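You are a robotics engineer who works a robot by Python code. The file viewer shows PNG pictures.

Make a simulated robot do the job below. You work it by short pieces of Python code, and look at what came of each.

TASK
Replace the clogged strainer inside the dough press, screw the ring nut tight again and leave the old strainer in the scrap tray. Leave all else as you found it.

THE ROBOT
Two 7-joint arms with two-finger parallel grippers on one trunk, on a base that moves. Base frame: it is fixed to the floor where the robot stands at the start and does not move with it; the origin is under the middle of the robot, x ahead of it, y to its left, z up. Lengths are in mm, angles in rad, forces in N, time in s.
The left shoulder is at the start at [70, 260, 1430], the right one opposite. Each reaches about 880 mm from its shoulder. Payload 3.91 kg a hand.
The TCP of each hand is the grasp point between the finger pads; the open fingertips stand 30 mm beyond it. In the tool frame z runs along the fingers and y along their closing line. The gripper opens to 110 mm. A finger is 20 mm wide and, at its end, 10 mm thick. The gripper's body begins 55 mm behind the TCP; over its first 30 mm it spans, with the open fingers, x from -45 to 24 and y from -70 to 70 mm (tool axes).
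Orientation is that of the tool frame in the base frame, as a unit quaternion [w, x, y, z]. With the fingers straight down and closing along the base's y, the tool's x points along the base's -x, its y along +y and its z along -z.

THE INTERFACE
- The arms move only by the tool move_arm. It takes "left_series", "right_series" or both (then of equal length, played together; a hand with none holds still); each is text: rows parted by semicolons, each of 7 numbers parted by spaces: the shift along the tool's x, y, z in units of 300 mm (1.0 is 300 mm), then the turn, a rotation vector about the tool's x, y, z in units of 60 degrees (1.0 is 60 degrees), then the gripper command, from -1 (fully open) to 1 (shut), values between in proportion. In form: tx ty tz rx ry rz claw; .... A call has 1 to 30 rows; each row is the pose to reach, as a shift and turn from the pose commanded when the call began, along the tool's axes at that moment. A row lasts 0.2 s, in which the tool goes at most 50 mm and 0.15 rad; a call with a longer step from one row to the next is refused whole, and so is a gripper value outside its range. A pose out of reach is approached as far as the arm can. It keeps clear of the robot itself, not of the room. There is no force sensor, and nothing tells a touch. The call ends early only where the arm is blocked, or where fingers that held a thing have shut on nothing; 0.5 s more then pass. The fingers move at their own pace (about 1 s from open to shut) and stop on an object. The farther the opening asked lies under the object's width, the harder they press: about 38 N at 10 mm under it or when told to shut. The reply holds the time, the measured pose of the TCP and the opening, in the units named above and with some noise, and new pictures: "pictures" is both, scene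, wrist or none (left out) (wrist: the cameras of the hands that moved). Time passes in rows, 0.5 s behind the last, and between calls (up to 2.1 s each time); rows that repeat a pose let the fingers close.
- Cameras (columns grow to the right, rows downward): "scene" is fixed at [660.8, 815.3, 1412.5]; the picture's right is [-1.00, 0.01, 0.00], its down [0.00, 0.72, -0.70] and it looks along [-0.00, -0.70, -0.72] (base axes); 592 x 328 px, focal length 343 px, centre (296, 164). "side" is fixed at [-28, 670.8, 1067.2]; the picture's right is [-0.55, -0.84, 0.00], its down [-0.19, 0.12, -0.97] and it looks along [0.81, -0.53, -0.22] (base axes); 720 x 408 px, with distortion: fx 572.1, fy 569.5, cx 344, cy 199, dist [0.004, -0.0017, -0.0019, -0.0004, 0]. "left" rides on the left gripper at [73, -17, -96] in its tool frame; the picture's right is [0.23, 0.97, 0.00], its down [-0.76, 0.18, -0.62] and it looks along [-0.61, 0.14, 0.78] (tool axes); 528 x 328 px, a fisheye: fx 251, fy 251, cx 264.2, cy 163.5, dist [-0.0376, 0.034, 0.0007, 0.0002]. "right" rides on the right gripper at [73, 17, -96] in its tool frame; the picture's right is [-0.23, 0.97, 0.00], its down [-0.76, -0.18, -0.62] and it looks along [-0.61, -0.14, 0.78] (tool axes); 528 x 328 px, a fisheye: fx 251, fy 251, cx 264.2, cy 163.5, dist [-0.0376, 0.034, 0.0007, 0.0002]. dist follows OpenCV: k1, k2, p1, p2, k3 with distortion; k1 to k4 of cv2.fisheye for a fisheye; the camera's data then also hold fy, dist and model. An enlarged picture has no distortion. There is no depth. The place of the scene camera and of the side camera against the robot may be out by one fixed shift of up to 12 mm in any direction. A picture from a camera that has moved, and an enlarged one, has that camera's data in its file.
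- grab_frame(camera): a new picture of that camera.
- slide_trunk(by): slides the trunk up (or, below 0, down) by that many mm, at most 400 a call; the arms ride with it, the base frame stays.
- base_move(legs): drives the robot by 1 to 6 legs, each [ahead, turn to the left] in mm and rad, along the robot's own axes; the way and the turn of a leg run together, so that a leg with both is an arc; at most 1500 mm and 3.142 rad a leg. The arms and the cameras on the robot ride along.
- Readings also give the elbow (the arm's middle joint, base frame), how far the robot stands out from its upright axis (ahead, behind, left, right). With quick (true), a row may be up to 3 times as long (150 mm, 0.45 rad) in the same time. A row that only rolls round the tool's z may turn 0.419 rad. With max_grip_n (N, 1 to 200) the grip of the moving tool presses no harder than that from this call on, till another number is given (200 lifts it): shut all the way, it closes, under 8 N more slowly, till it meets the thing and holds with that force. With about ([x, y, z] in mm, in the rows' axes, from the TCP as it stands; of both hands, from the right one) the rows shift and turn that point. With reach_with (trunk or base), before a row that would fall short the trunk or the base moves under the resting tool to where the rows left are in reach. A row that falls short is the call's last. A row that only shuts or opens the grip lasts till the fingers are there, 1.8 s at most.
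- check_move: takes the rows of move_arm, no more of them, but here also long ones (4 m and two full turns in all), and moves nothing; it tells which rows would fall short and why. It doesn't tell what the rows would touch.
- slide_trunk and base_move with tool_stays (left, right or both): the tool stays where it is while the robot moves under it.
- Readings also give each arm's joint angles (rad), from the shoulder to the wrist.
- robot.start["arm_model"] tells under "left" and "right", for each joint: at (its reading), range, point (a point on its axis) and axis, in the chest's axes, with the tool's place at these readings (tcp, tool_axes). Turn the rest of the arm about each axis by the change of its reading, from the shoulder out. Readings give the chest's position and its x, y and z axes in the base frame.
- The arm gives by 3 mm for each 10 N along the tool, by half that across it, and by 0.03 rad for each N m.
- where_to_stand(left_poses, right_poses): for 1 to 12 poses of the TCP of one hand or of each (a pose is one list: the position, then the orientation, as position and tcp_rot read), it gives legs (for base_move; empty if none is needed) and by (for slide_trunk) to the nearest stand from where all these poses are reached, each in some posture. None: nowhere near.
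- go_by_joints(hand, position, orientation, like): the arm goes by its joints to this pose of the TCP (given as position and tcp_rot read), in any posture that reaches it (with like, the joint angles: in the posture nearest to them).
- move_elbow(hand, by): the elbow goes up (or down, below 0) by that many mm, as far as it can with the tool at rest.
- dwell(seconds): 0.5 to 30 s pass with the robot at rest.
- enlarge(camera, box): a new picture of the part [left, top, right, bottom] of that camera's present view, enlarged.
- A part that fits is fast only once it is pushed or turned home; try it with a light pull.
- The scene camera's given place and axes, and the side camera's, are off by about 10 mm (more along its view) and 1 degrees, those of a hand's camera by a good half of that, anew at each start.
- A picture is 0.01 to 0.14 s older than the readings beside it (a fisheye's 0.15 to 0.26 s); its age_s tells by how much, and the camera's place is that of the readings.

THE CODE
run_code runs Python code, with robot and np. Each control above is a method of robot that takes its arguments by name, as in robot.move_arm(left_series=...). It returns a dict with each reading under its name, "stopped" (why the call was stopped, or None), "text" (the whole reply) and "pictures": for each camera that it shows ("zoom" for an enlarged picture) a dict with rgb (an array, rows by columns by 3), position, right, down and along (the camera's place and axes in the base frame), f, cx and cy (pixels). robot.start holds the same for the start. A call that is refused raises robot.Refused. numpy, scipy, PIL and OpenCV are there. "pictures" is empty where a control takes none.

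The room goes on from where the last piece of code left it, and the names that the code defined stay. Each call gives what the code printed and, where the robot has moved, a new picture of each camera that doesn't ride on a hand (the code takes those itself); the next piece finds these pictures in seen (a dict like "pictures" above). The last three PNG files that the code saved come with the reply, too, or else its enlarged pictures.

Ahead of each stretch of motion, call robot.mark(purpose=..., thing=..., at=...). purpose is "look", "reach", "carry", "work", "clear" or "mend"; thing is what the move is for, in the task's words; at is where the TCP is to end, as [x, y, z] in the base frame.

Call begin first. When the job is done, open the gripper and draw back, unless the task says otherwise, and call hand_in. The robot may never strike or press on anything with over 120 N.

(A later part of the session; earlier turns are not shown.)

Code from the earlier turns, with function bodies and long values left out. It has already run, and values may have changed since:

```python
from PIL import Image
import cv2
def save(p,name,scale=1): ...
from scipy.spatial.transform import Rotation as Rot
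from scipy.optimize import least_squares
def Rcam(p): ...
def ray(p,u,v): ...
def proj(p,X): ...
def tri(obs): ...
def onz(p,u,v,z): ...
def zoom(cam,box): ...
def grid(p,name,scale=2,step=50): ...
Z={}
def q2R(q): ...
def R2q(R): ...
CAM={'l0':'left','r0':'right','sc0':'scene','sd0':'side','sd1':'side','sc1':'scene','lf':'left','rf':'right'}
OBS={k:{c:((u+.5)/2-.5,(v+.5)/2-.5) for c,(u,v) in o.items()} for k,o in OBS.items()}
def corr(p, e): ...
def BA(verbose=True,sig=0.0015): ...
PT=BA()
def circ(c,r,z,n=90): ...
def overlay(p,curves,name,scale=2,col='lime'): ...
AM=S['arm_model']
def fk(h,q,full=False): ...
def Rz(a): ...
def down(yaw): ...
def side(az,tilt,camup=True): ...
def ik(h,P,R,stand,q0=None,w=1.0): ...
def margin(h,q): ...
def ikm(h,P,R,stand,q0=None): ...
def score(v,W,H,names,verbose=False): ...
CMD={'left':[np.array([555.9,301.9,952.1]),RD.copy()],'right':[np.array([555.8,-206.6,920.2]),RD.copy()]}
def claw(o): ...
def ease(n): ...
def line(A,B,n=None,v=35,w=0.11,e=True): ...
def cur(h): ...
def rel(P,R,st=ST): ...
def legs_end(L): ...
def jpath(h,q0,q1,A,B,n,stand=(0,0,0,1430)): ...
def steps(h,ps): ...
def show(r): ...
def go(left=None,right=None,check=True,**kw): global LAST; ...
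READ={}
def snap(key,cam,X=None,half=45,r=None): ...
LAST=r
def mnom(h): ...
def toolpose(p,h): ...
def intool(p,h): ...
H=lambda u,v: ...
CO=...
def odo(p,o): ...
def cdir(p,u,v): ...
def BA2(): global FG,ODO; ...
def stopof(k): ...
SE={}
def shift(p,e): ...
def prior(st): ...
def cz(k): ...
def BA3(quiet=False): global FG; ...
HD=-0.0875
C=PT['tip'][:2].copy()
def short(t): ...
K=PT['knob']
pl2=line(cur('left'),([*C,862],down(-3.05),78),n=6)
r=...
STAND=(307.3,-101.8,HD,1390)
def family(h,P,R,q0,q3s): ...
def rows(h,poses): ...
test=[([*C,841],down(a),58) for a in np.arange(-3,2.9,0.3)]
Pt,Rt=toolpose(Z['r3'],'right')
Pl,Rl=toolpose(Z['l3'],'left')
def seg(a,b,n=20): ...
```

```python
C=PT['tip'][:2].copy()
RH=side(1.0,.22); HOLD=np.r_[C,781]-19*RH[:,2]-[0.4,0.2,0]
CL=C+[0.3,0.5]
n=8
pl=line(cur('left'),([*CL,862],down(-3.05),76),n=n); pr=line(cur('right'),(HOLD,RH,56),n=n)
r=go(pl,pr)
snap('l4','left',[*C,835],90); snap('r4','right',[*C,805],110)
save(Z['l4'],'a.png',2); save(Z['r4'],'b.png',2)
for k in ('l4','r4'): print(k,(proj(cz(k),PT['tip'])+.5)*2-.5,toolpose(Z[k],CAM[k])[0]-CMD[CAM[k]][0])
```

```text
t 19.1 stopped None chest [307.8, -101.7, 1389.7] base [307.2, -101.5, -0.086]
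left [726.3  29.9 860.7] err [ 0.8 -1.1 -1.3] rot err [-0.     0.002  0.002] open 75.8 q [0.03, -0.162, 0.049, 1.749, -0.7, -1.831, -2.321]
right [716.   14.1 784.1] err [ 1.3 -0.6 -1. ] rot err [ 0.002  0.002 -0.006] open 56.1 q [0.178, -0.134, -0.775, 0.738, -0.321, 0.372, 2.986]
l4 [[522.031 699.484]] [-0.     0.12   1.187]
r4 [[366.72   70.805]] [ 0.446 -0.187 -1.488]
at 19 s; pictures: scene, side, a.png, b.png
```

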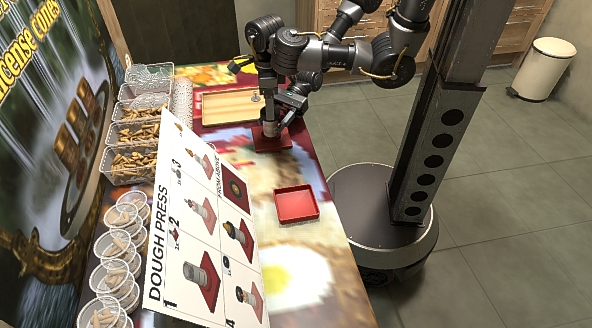

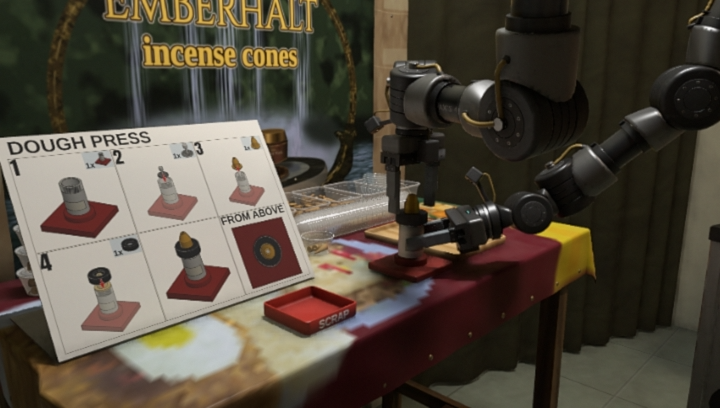

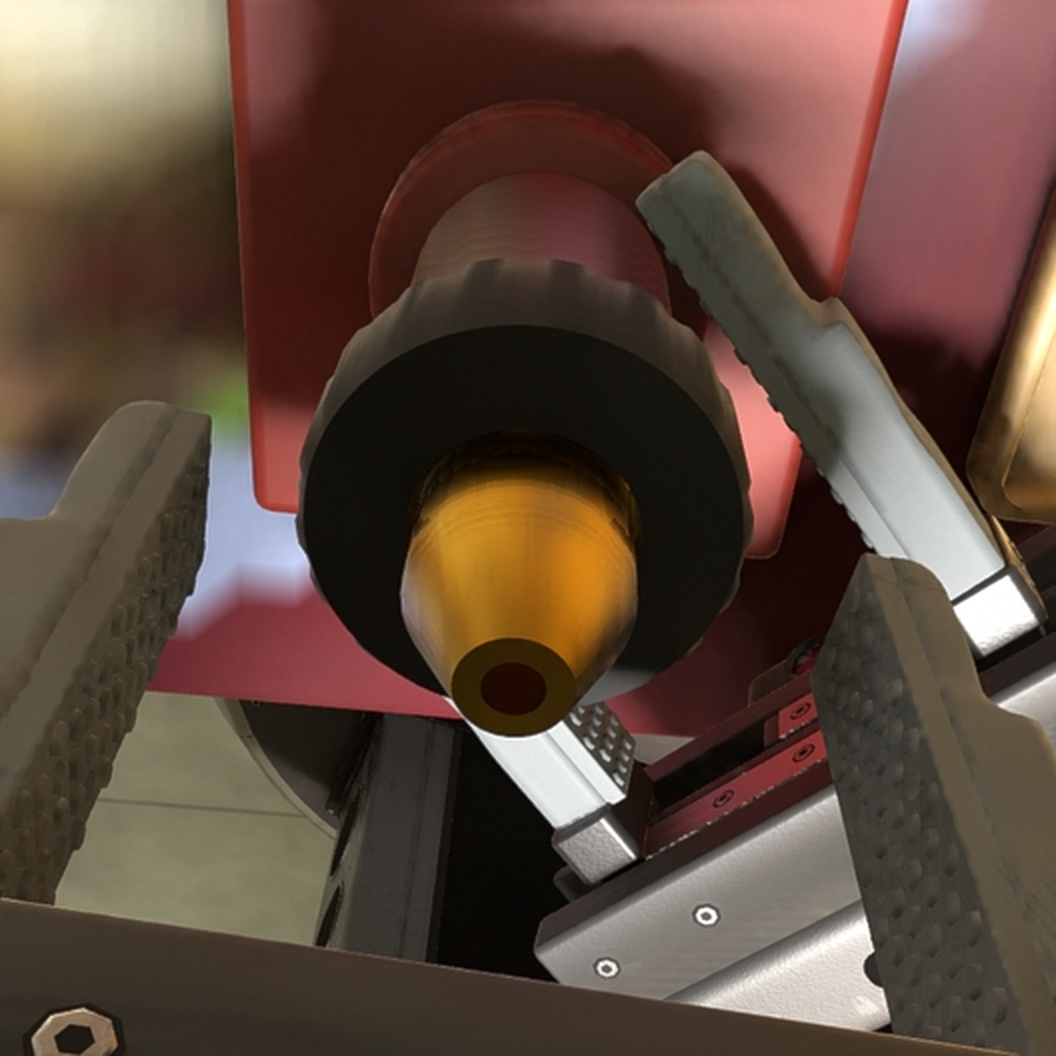

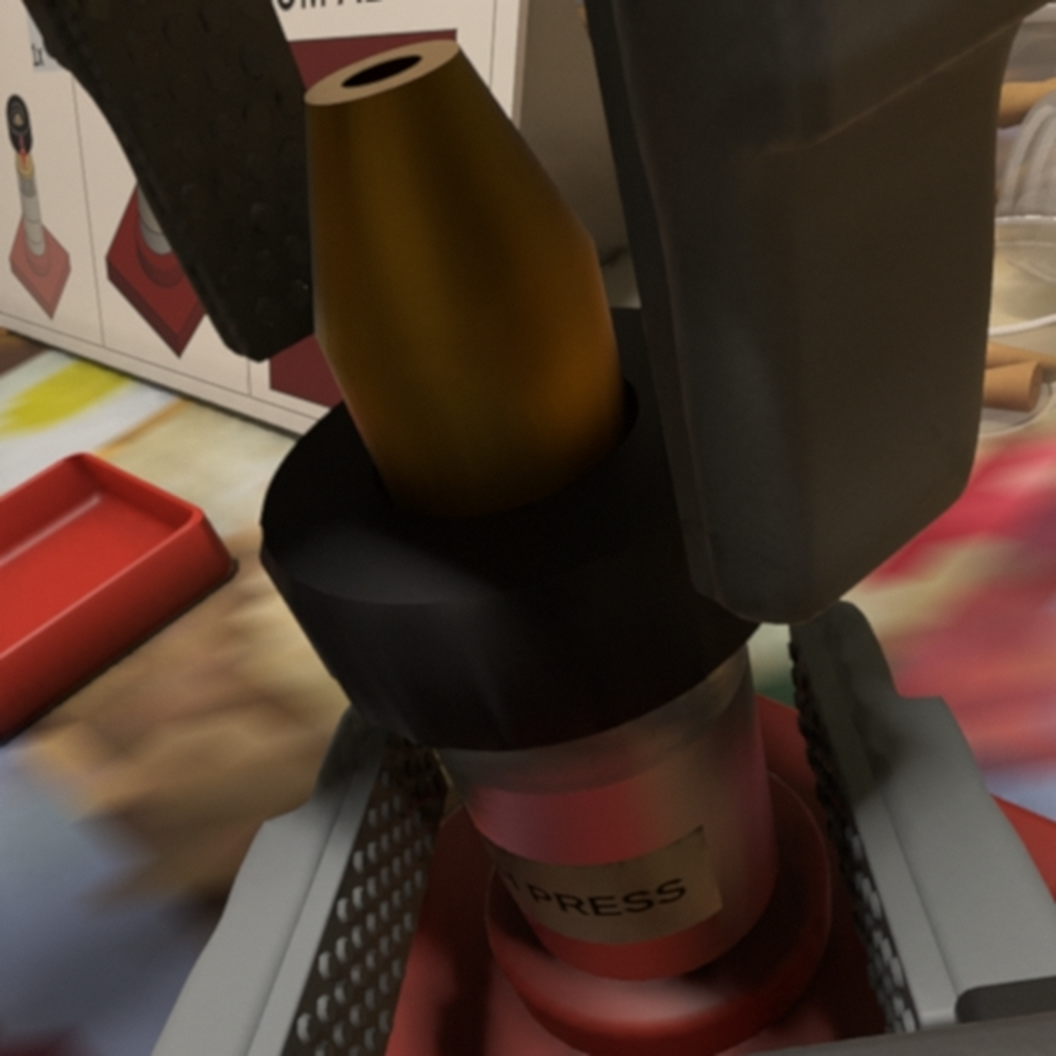

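```python
OBS['tip'].update({'l4':H(514,688),'r4':H(381,72)})
OBS['bA'].update({'l4':H(259,507)}); OBS['bB'].update({'l4':H(775,554)})
CO['nuttop'][3]+=[('l4',*H(*uv)) for uv in [(528,324),(304,515),(745,527),(590,703),(440,693)]]
BA3(); C=PT['tip'][:2].copy()
def est(k):
    P,R=toolpose(Z[k],CAM[k]); e=SE[k] if k in SE else prior(k); return P+e[:3],Rot.from_rotvec(e[3:]).as_matrix()@R
for k,z in (('l4',819),('r4',781)):
    P,R=est(k); print(k,'axis in tool',R.T@(np.r_[C,z]-P),'est-cmd',P-CMD[CAM[k]][0])
```

```text
left [ 5.474  1.22  -8.522  0.008  0.003 -0.   ] [0.415 0.5   0.857 0.003 0.002 0.001]
right [ 1.464 -2.305  2.506 -0.002 -0.    -0.009] [0.488 0.62  0.848 0.004 0.003 0.002]
scene [ 5.53  -1.836  5.181  0.004 -0.    -0.015] [3.61  3.282 4.55  0.004 0.004 0.004]
side [ 7.627 -0.607 -2.608  0.008 -0.006 -0.002] [4.126 4.774 5.069 0.005 0.004 0.004]
cost 42.95450132215044 381 finger [ 9.732  0.77  29.687]
l0 [ 1.289  0.121 -0.321  0.001 -0.    -0.001] tool [557.095 302.011 952.215]
l1 [ 2.851  2.287 -1.109  0.001 -0.     0.001] tool [728.835 107.381 940.648]
l2 [ 1.206  0.276  0.149  0.    -0.001  0.   ] tool [728.343 107.015 900.887]
l3 [-0.619 -0.079 -0.436  0.     0.    -0.   ] tool [723.933  47.853 887.414]
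l4 [-0.376 -0.714  0.396 -0.     0.     0.   ] tool [725.504  29.789 862.34 ]
r0 [-0.741 -0.073  1.215 -0.001 -0.001  0.001] tool [ 555.523 -206.622  921.05 ]
r1 [ 3.654 -0.113 -0.327  0.    -0.001 -0.001] tool [639.131 -59.337 846.594]
r2 [ 0.157 -0.176 -0.338  0.     0.    -0.   ] tool [636.521 -59.373 807.382]
r3 [-1.451 -0.117  0.12   0.     0.     0.   ] tool [693.556  -2.187 787.82 ]
r4 [-0.629  0.296  0.241  0.     0.     0.   ] tool [714.964  14.594 784.12 ]
tip [725.5  30.7 859.6] [0.3 0.4 0.5] [0.3, 0.3, 0.7, 0.4, 0.2, 0.3, 0.2, 0.3, 0.2, 0.2, 0.1, 0.0]
knob [ 790.6 -172.6  753.4] [1.1 0.8 0.9] [0.1, 0.2, 0.3, 0.4, 0.2, 0.3]
disc [ 790.8 -172.8  727.2] [1.1 0.8 1. ] [0.2, 0.3, 0.0, 0.2, 0.2, 0.3]
bA [662.4  71.1 733.1] [0.5 0.6 0.7] [0.8, 0.2, 0.8, 0.4, 0.9, 1.2, 0.2, 0.5, 0.9, 1.1]
bB [685.  -33.  733.1] [0.6 0.7 0.8] [0.5, 0.4, 0.7, 0.8, 0.3, 1.0, 1.1, 0.4]
bC [767.5  92.5 731.6] [0.9 1.1 1.7] [0.6, 0.8, 0.5, 0.7]
tA [ 745.5 -241.   733.6] [1.5 1.5 1.5] [0.6, 1.8, 0.3, 1.3]
tB [708.8 -68.  733.3] [2.8 3.5 2.7] [0.5, 0.5]
tC [941.2 -19.7 732.4] [2.5 2.9 2.4] [0.7, 0.7]
tD [ 976.6 -190.2  735.3] [3.1 3.8 2.8] [0.6, 0.6]
sA [593.1 317.  737.3] [1.3 1.3 2. ] [1.0, 1.1, 1.6]
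sB [612.3 225.1 739.6] [1.2 1.3 1.9] [0.6, 0.6, 1.1]
sC [708.1 243.5 738.7] [1.5 1.3 1.8] [0.7, 0.5, 0.7]
sD [689.2 337.  737.6] [1.5 1.3 1.9] [0.2, 0.1, 0.2]
nuttop [np.float64(828.7326787222676), np.float64(26.91822908894855)]
nuthole [np.float64(828.7259712363042), np.float64(14.511309314756225)]
finger res [1.  0.3 0.8 0.3 0.2 0.4 0.4 0.3 0.2 0.2 0.2 0.7 0.7 0.6 0.4 1.  1. ]
l4 axis in tool [ 0.208 -0.911 43.34 ] est-cmd [ 0.044 -1.197  0.34 ]
r4 axis in tool [ 1.184  0.043 19.503] est-cmd [ 0.223 -0.09  -1.026]
at 19 s; pictures: none, as the robot has not moved
```

```python
CL=C+[0.0,0.8]
pl=line(cur('left'),([*CL,841],down(-3.05),68),n=4); pr=line(cur('right'),(HOLD,RH,28),n=4)
pl+= [([*CL,841],down(-3.05),40)]*2; pr+=[pr[-1]]*2
r=go(pl,pr)
snap('l5','left',[*C,830],90); snap('r5','right',[*C,805],110)
Z['sd5']=zoom('side',[350,175,490,285]);CAM['sd5']='side'
save(Z['l5'],'a.png',2); save(Z['r5'],'b.png',2); save(Z['sd5'],'c.png',2)
for k in ('l5','r5'): print(k,(proj(cz(k),PT['tip'])+.5)*2-.5,toolpose(Z[k],CAM[k])[0]-CMD[CAM[k]][0])
```

```text
t 21.0 stopped None chest [307.8, -102.0, 1389.7] base [307.3, -101.5, -0.086]
left [725.8  29.3 840.1] err [ 0.3 -2.2 -0.9] rot err [0.004 0.004 0.   ] open 55.6 q [0.03, -0.117, 0.009, 1.684, -0.703, -1.758, -2.272]
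right [716.  14. 784.] err [ 1.3 -0.7 -1.1] rot err [0.    0.002 0.003] open 43.3 q [0.183, -0.134, -0.778, 0.733, -0.328, 0.374, 2.986]
l5 [[525.193 744.837]] [-1.157 -1.602 -0.69 ]
r5 [[362.506  64.941]] [ 0.252  0.639 -1.551]
at 21 s; pictures: scene, side, a.png, b.png, c.png
```

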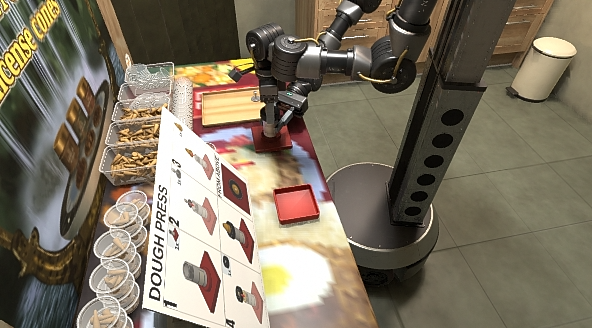

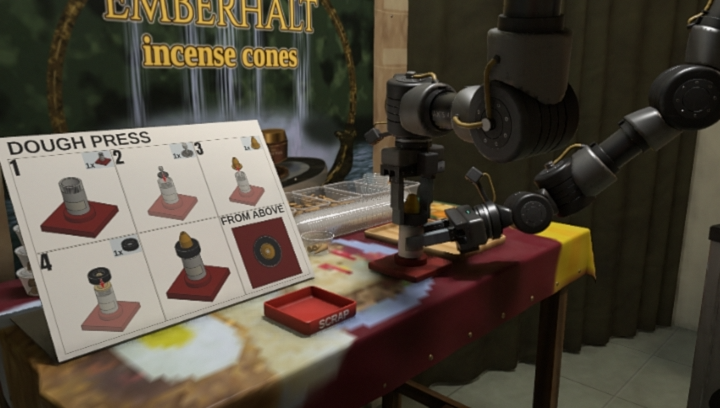

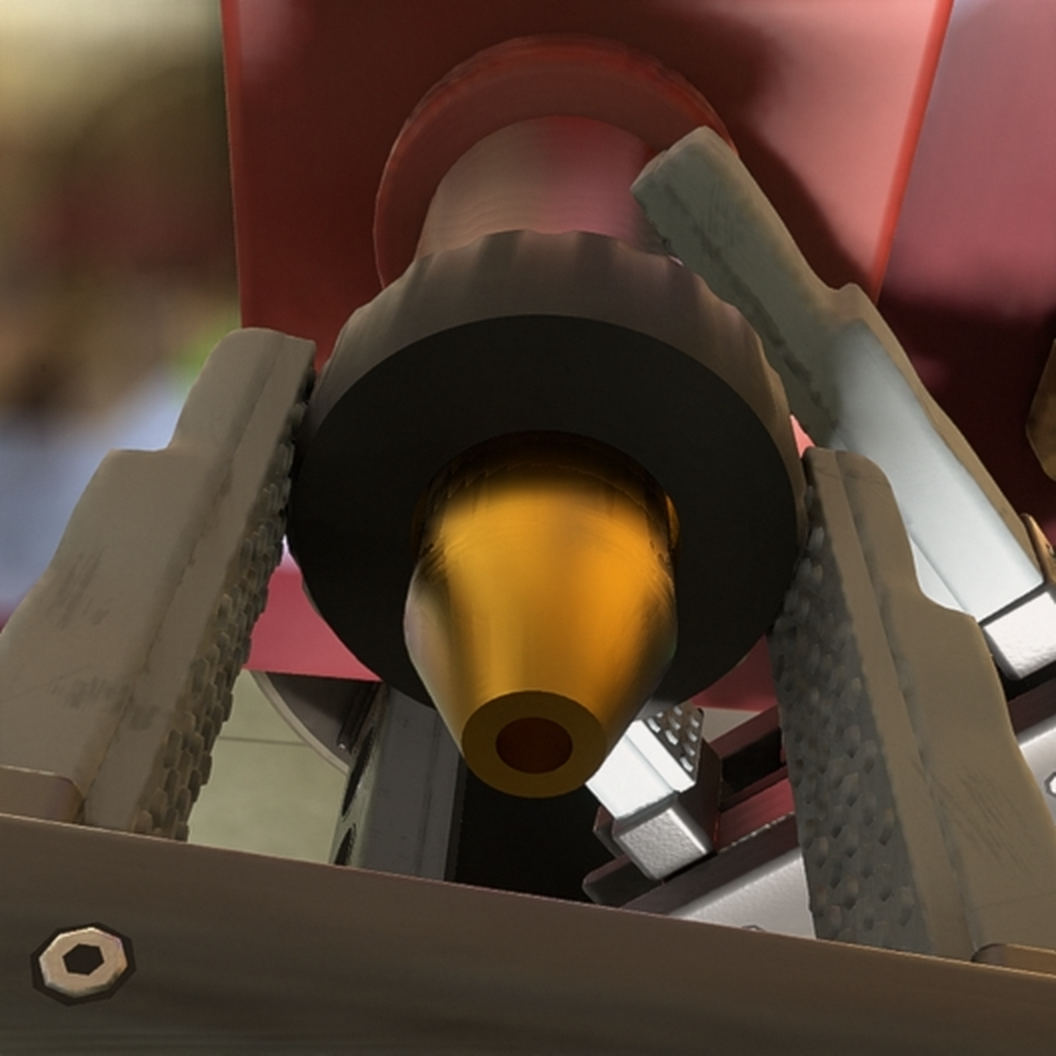

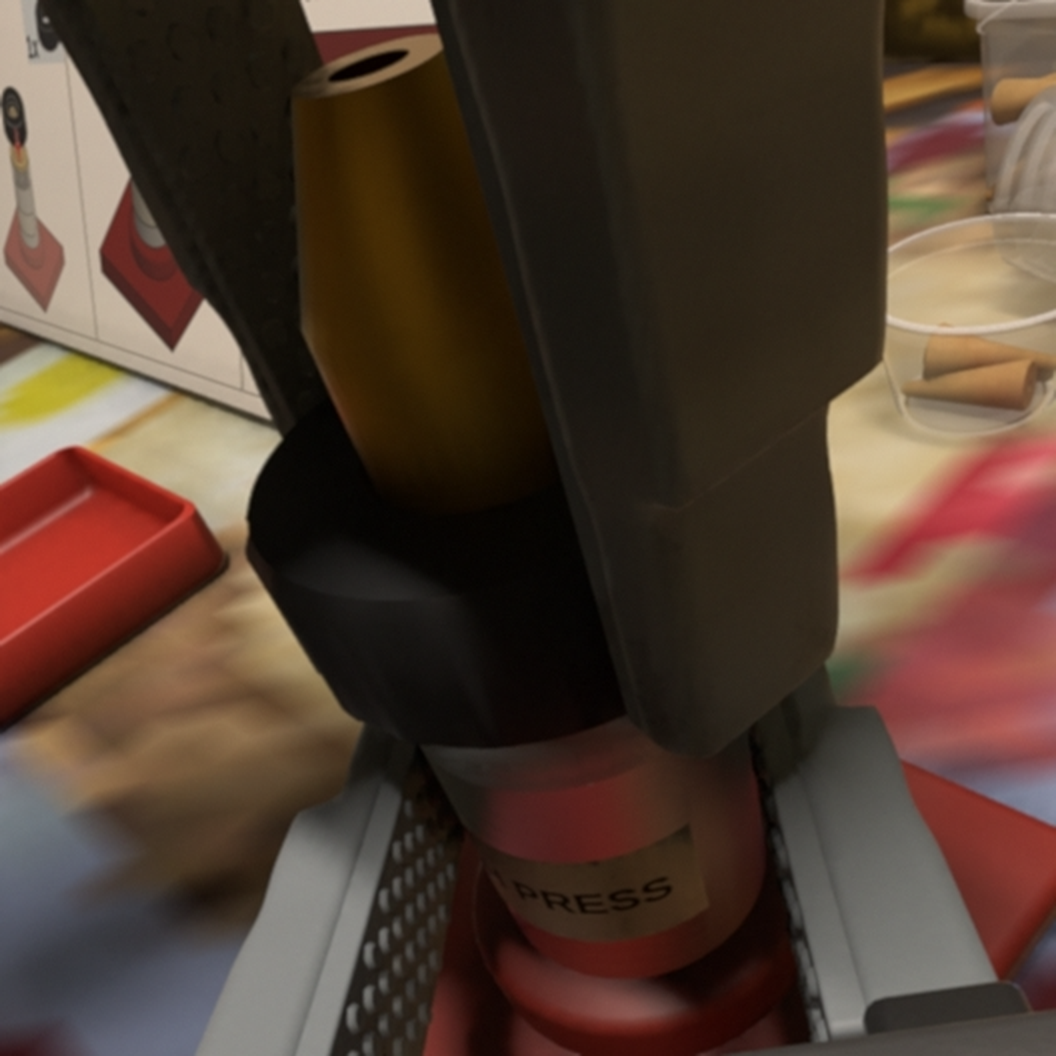

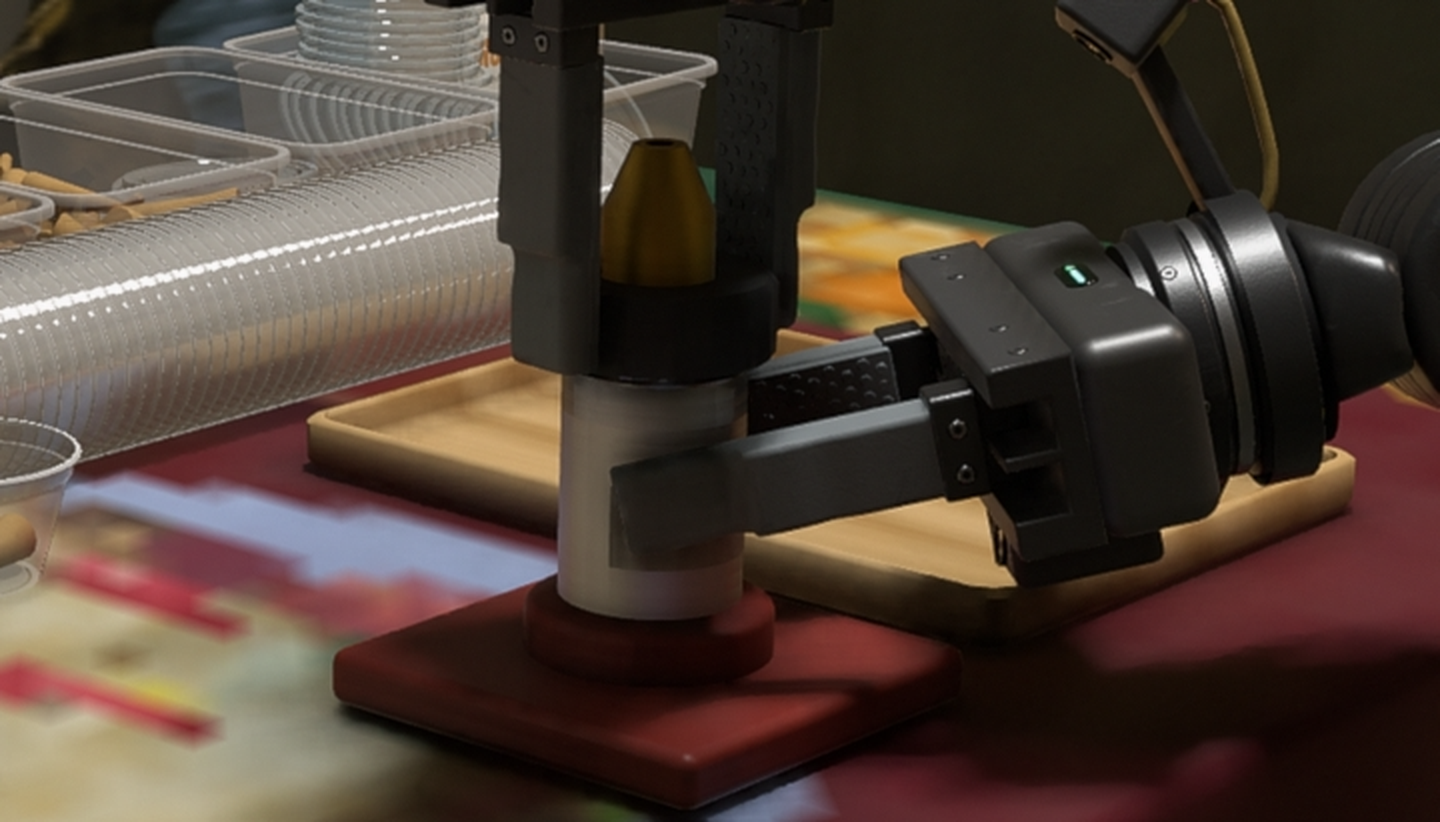

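```python
YAW=-3.05
def turn(y0,y1,z0,z1,o,w=0.22,xy=None,o0=None):
    xy=CL if xy is None else xy
    n=int(np.ceil(abs(y1-y0)/w)); o0=o if o0 is None else o0
    return [(np.r_[xy,z0+(z1-z0)*s],down(y0+(y1-y0)*s),o0+(o-o0)*s) for s in ease(n)]
RBOX=[130,0,350,175]
def look(tag,lz=830,lhalf=90):
    snap('l'+tag,'left',np.r_[CMD['left'][0][:2],lz],lhalf)
    Z['r'+tag]=zoom('right',RBOX);CAM['r'+tag]='right';READ['r'+tag]=LAST
    Z['sd'+tag]=zoom('side',[350,175,490,285]);CAM['sd'+tag]='side'
    for k,f in (('l','a.png'),('r','b.png'),('sd','c.png')):
        p=dict(Z[k+tag]); p['rgb']=(255*(p['rgb']/255.)**0.7).astype(np.uint8); save(p,f,2)
    for k in ('l'+tag,'r'+tag): print(k,'est-cmd',est(k)[0]-CMD[CAM[k]][0])
Z['r5b']=zoom('right',RBOX);CAM['r5b']='right'
robot.mark(purpose='work',thing='ring nut',at=[*map(float,CL),842.2])
r=go(turn(YAW,YAW+np.pi,841,842.3,40)); YAW+=np.pi
look('6')
```

```text
t 24.4 stopped None chest [307.6, -101.4, 1389.8] base [307.2, -101.5, -0.086]
left [724.7  29.3 842.5] err [-0.8 -2.2  0.2] rot err [-0.004 -0.002  0.002] open 55.6 q [0.051, 0.059, -0.447, 1.707, 0.468, -1.744, 0.162]
right [715.9  13.9 784. ] err [ 1.2 -0.8 -1.1] rot err [-0.001  0.001  0.002] open 43.3 q [0.183, -0.133, -0.778, 0.735, -0.328, 0.374, 2.986]
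l6 est-cmd [-0.11  -0.924 -0.041]
r6 est-cmd [ 0.697 -0.073 -1.377]
at 24 s; pictures: scene, side, a.png, b.png, c.png
```

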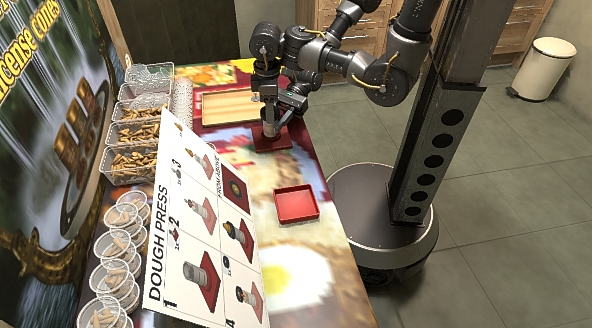

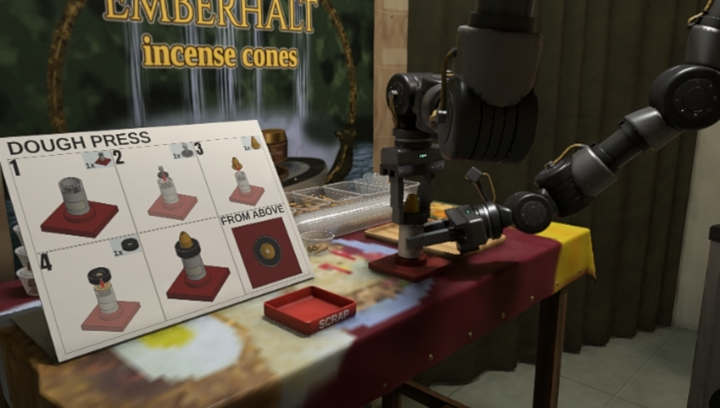

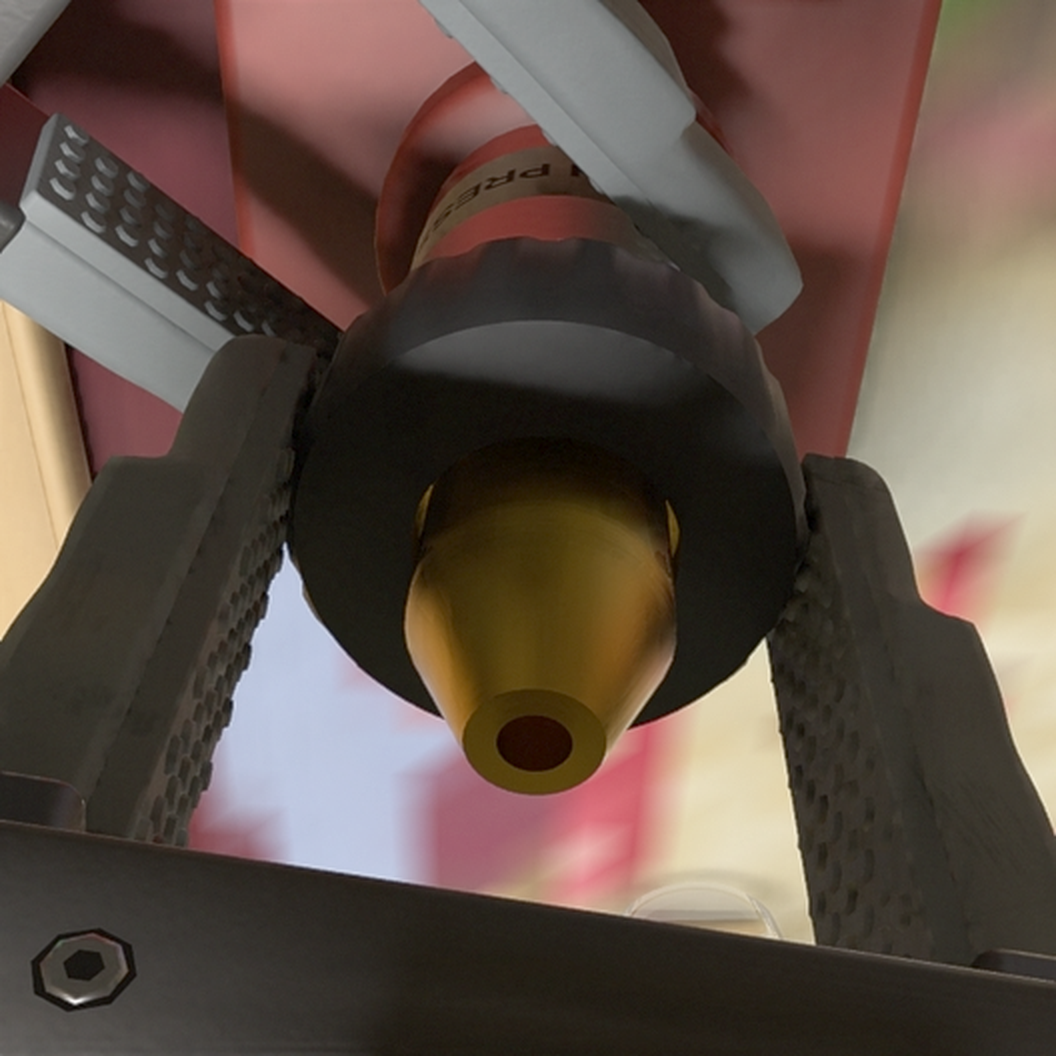

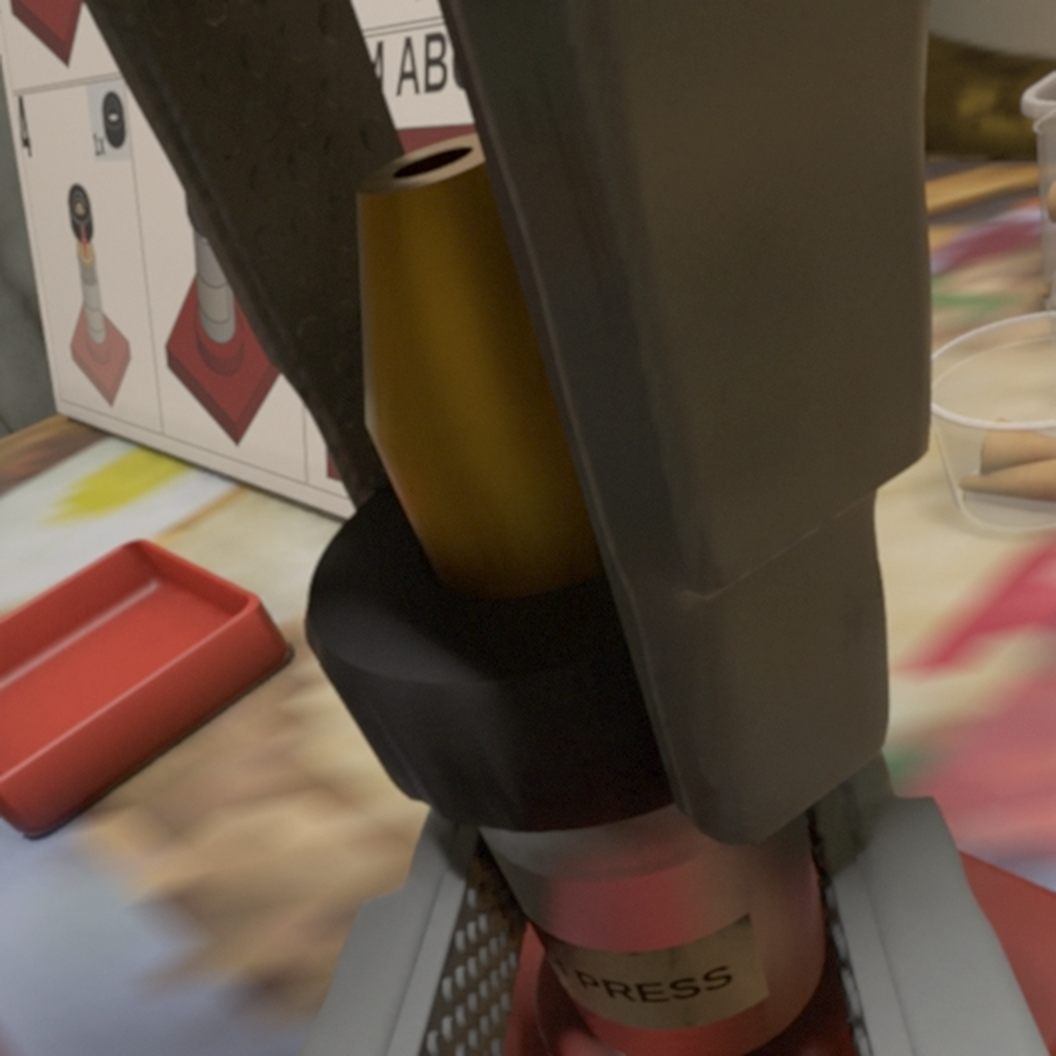

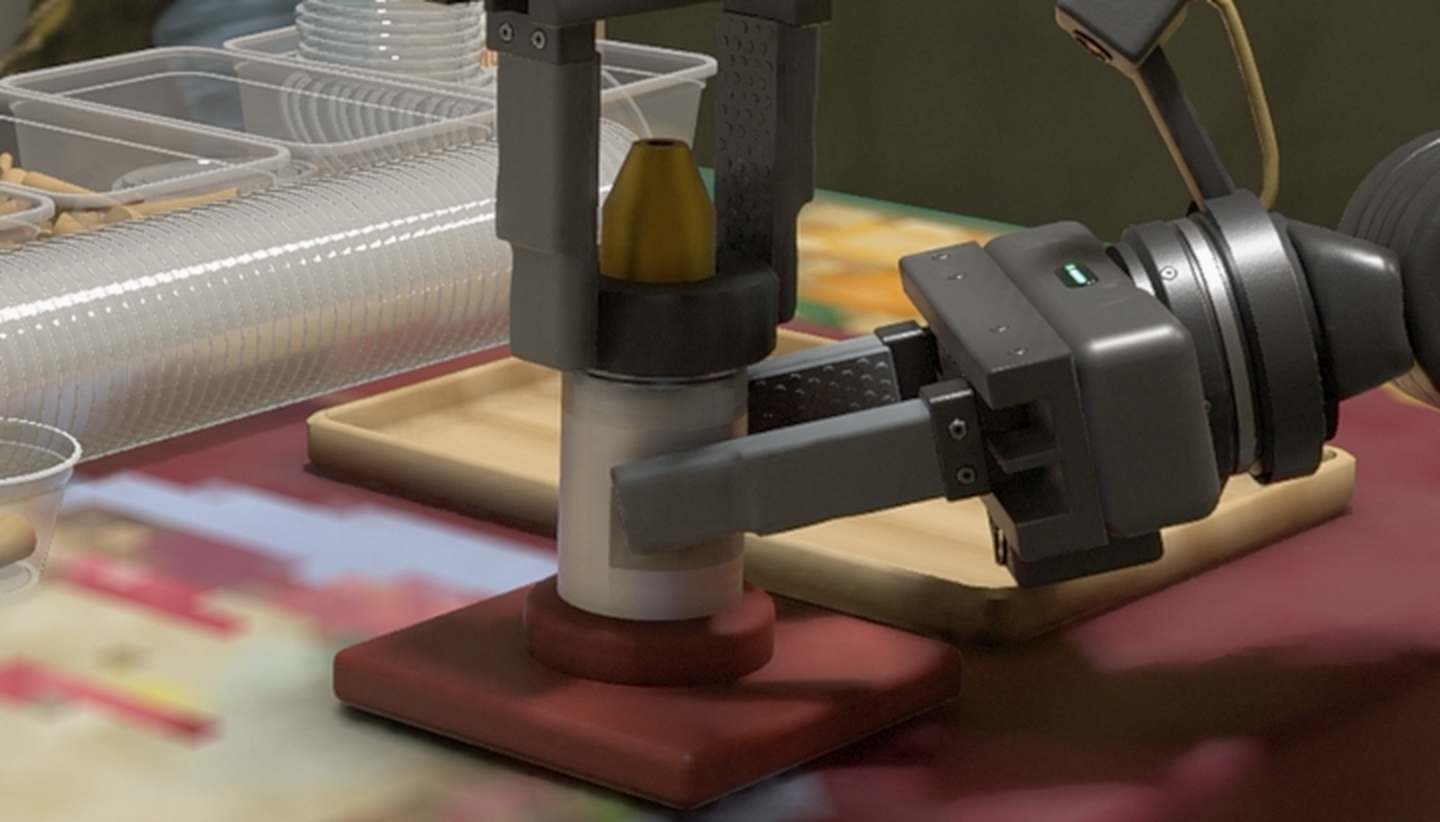

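```python
print([l for l in LAST['text'].split('\n') if 'allow' in l])
r=go(turn(YAW,YAW+np.pi,842.3,844.6,40)); YAW+=np.pi
look('7')
def strip(keys,box,name,sc=3,g=0.55):
    a=np.hstack([Z[k]['rgb'][box[1]:box[3],box[0]:box[2]] for k in keys]); a=(255*(a/255.)**g).astype(np.uint8)
    Image.fromarray(a).resize((a.shape[1]*sc,a.shape[0]*sc),Image.LANCZOS).save(name)
strip(['sd5','sd6','sd7'],[245,55,415,225],'c.png')
for k in ('r5b','r6','r7'):
    col=Z[k]['rgb'][385:435,283:290].astype(float).mean((1,2)); print(k,385+np.argmax(np.diff(col))+.5,col.round().astype(int).tolist())
```

```text
["left joints allow a turn about the tool's z of: [3.84, -3.316]"]
t 27.8 stopped None chest [307.6, -101.9, 1390.0] base [307.2, -101.5, -0.086]
left [725.   30.2 843.2] err [-0.5 -1.3 -1.4] rot err [0.002 0.004 0.006] open 55.6 q [0.201, 0.148, -0.78, 1.613, 1.239, -1.831, 2.855]
right [716.   13.9 784. ] err [ 1.3 -0.8 -1.1] rot err [ 0.004 -0.001  0.005] open 43.3 q [0.187, -0.134, -0.78, 0.726, -0.328, 0.382, 2.986]
l7 est-cmd [-0.866 -1.057 -1.712]
r7 est-cmd [ 0.221 -0.803 -1.023]
r5b 417.5 [7, 7, 7, 6, 7, 7, 7, 7, 7, 7, 7, 7, 7, 7, 7, 7, 7, 7, 7, 7, 7, 7, 7, 8, 8, 8, 8, 8, 8, 8, 8, 7, 11, 23, 35, 38, 40, 40, 40, 39, 38, 37, 36, 36, 36, 37, 36, 36, 37, 37]
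r6 414.5 [4, 4, 4, 3, 4, 4, 4, 4, 4, 4, 4, 4, 4, 4, 4, 4, 4, 5, 4, 5, 5, 5, 5, 5, 5, 5, 6, 6, 5, 13, 24, 29, 30, 31, 31, 31, 31, 31, 30, 31, 30, 30, 30, 30, 29, 30, 30, 30, 31, 30]
r7 410.5 [4, 5, 4, 5, 4, 4, 4, 4, 5, 4, 5, 5, 5, 5, 5, 5, 5, 5, 5, 5, 6, 6, 6, 6, 7, 15, 25, 29, 28, 25, 24, 24, 24, 25, 25, 25, 25, 25, 26, 26, 27, 28, 28, 28, 28, 29, 30, 31, 31, 31]
at 28 s; pictures: scene, side, a.png, b.png, c.png
```

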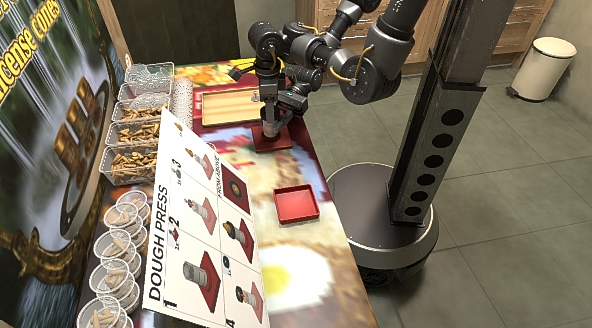

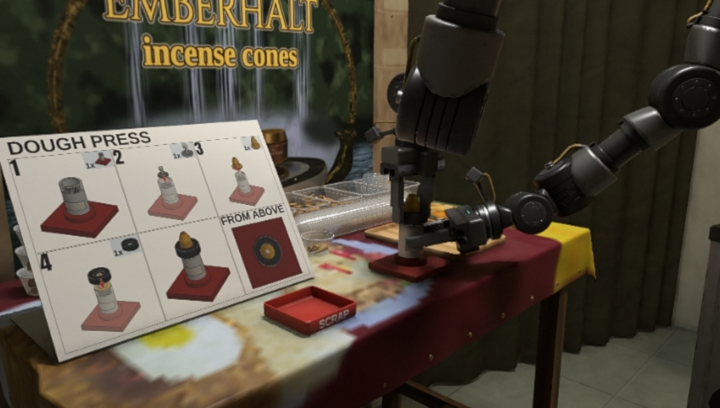

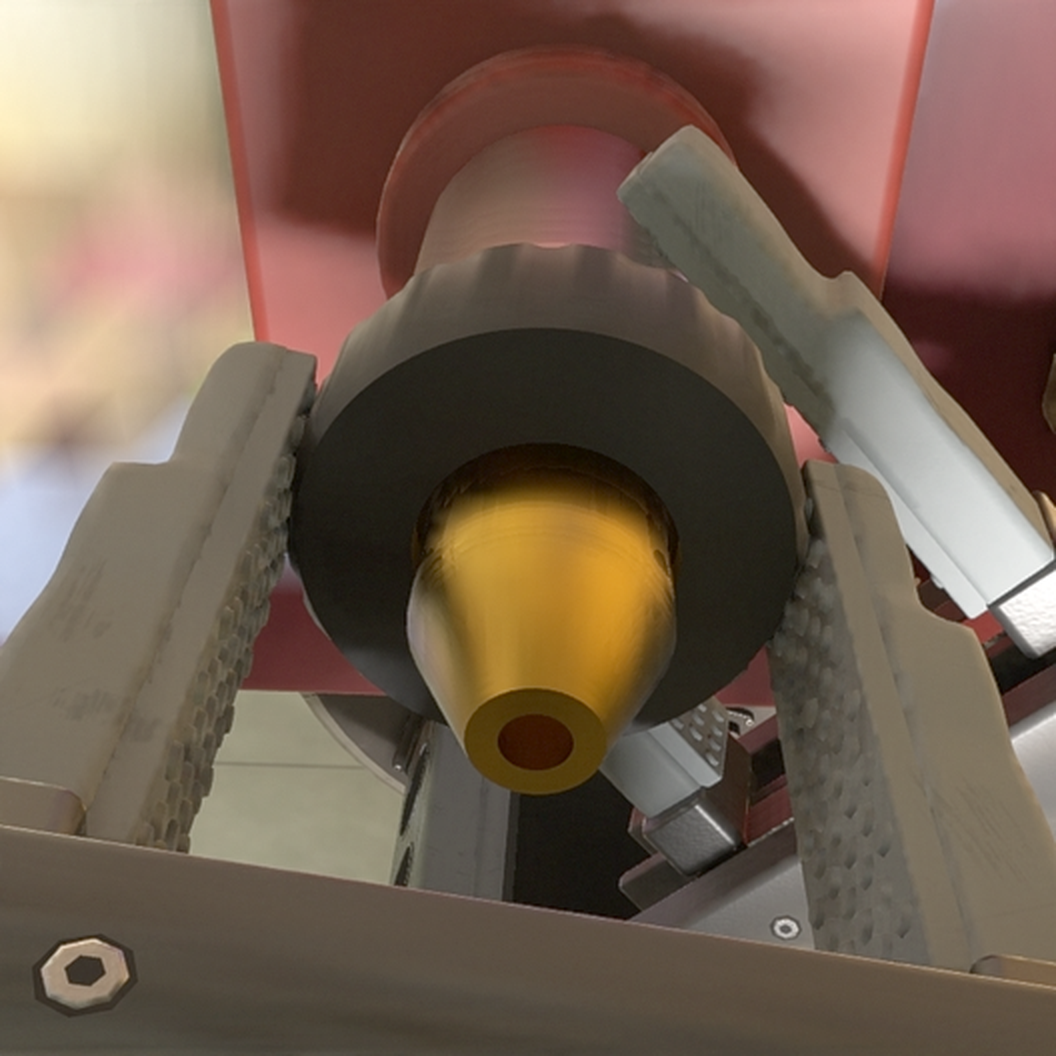

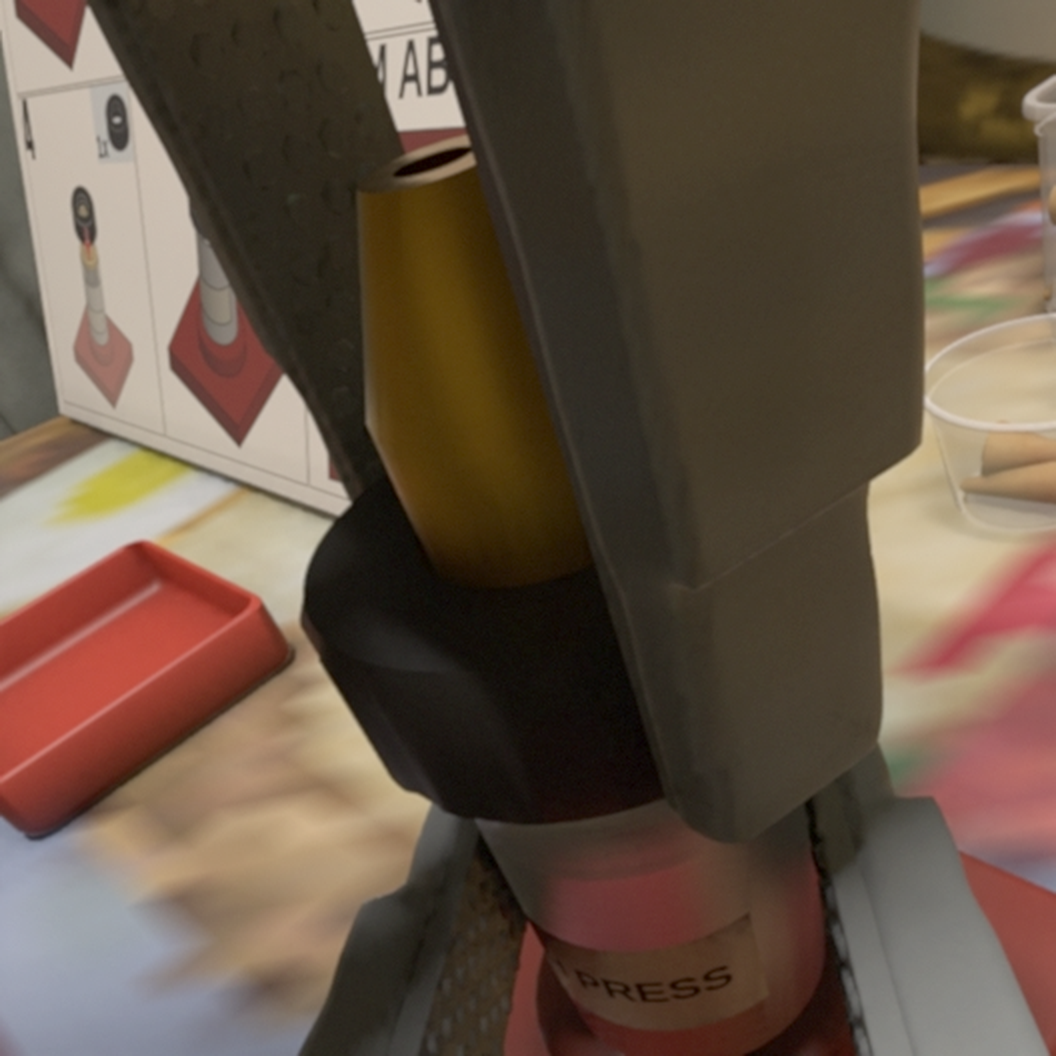

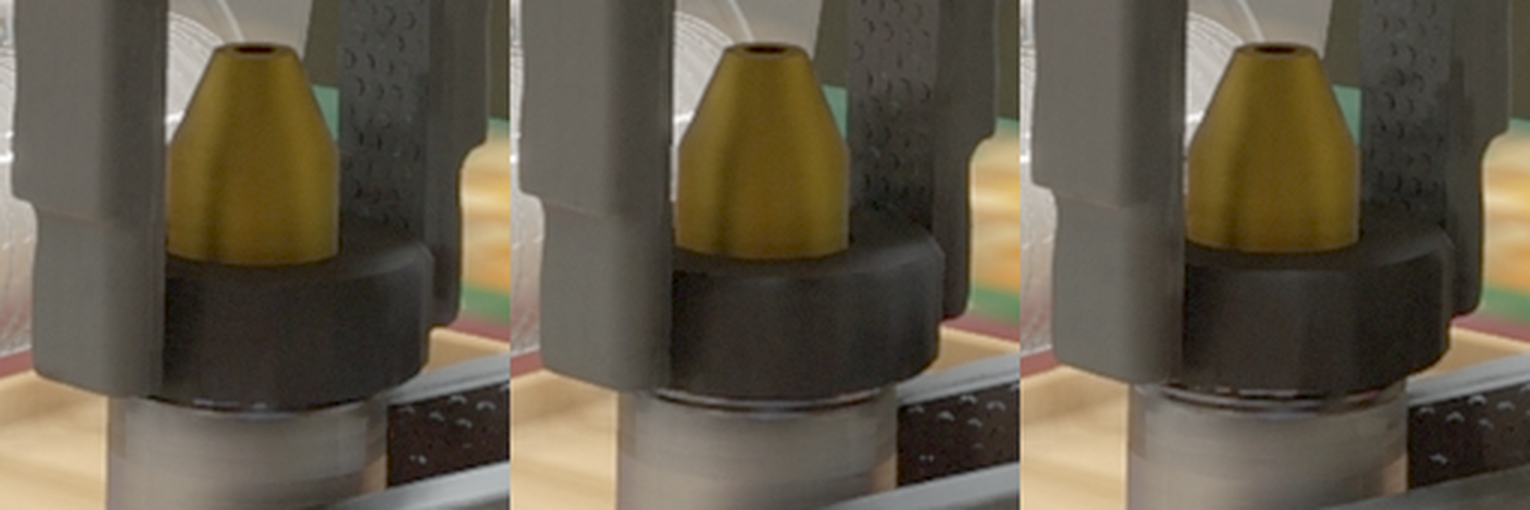

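```python
def rewind(y0,y1,z):
    P=np.r_[CL,z]
    return [(P,down(y0),68)]*2+turn(y0,y1,z,z,68,w=0.3)+[(P,down(y1),68),(P,down(y1),40)]
def nutedge(k):
    col=Z[k]['rgb'][360:435,283:290].astype(float).mean((1,2)); lo=np.median(col[:10]); hi=np.median(col[-8:]); th=(lo+hi)/2
    i=np.argmax(col>th); return 360+i-1+(th-col[i-1])/(col[i]-col[i-1])
r=go(rewind(YAW,-3.05,843.0)); YAW=-3.05
assert 53<r['left_opening']<58 and not r['stopped']
r=go(turn(YAW,YAW+2*np.pi,843.0,846.8,40)); YAW+=2*np.pi
look('8'); strip(['sd5','sd7','sd8'],[245,55,415,225],'c.png')
print([nutedge(k) for k in ('r5b','r6','r7','r8')])
```

```text
t 33.5 stopped None chest [307.6, -102.0, 1390.2] base [307.3, -101.5, -0.086]
left [726.7  30.8 843.8] err [ 1.2 -0.7  0.8] rot err [-0.     0.006 -0.006] open 55.4 q [0.059, -0.171, 0.122, 1.653, -0.953, -1.787, -2.138]
right [715.9  13.9 784. ] err [ 1.2 -0.8 -1.1] rot err [-0.003  0.002  0.004] open 43.3 q [0.185, -0.134, -0.778, 0.73, -0.328, 0.375, 2.986]
t 39.7 stopped None chest [308.2, -102.1, 1389.8] base [307.2, -101.5, -0.086]
left [726.7  29.4 845.1] err [ 1.2 -2.1 -1.7] rot err [0.    0.    0.004] open 55.4 q [0.208, 0.155, -0.791, 1.618, 1.248, -1.841, 2.859]
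right [715.9  13.9 784. ] err [ 1.2 -0.8 -1.1] rot err [0.001 0.    0.004] open 43.3 q [0.183, -0.134, -0.778, 0.733, -0.328, 0.375, 2.985]
l8 est-cmd [ 1.134 -1.23  -1.807]
r8 est-cmd [ 0.153 -0.796 -1.054]
[np.float64(417.83976833976834), np.float64(414.38495575221236), np.float64(410.1895348837209), np.float64(402.91973684210524)]
at 40 s; pictures: scene, side, a.png, b.png, c.png
```

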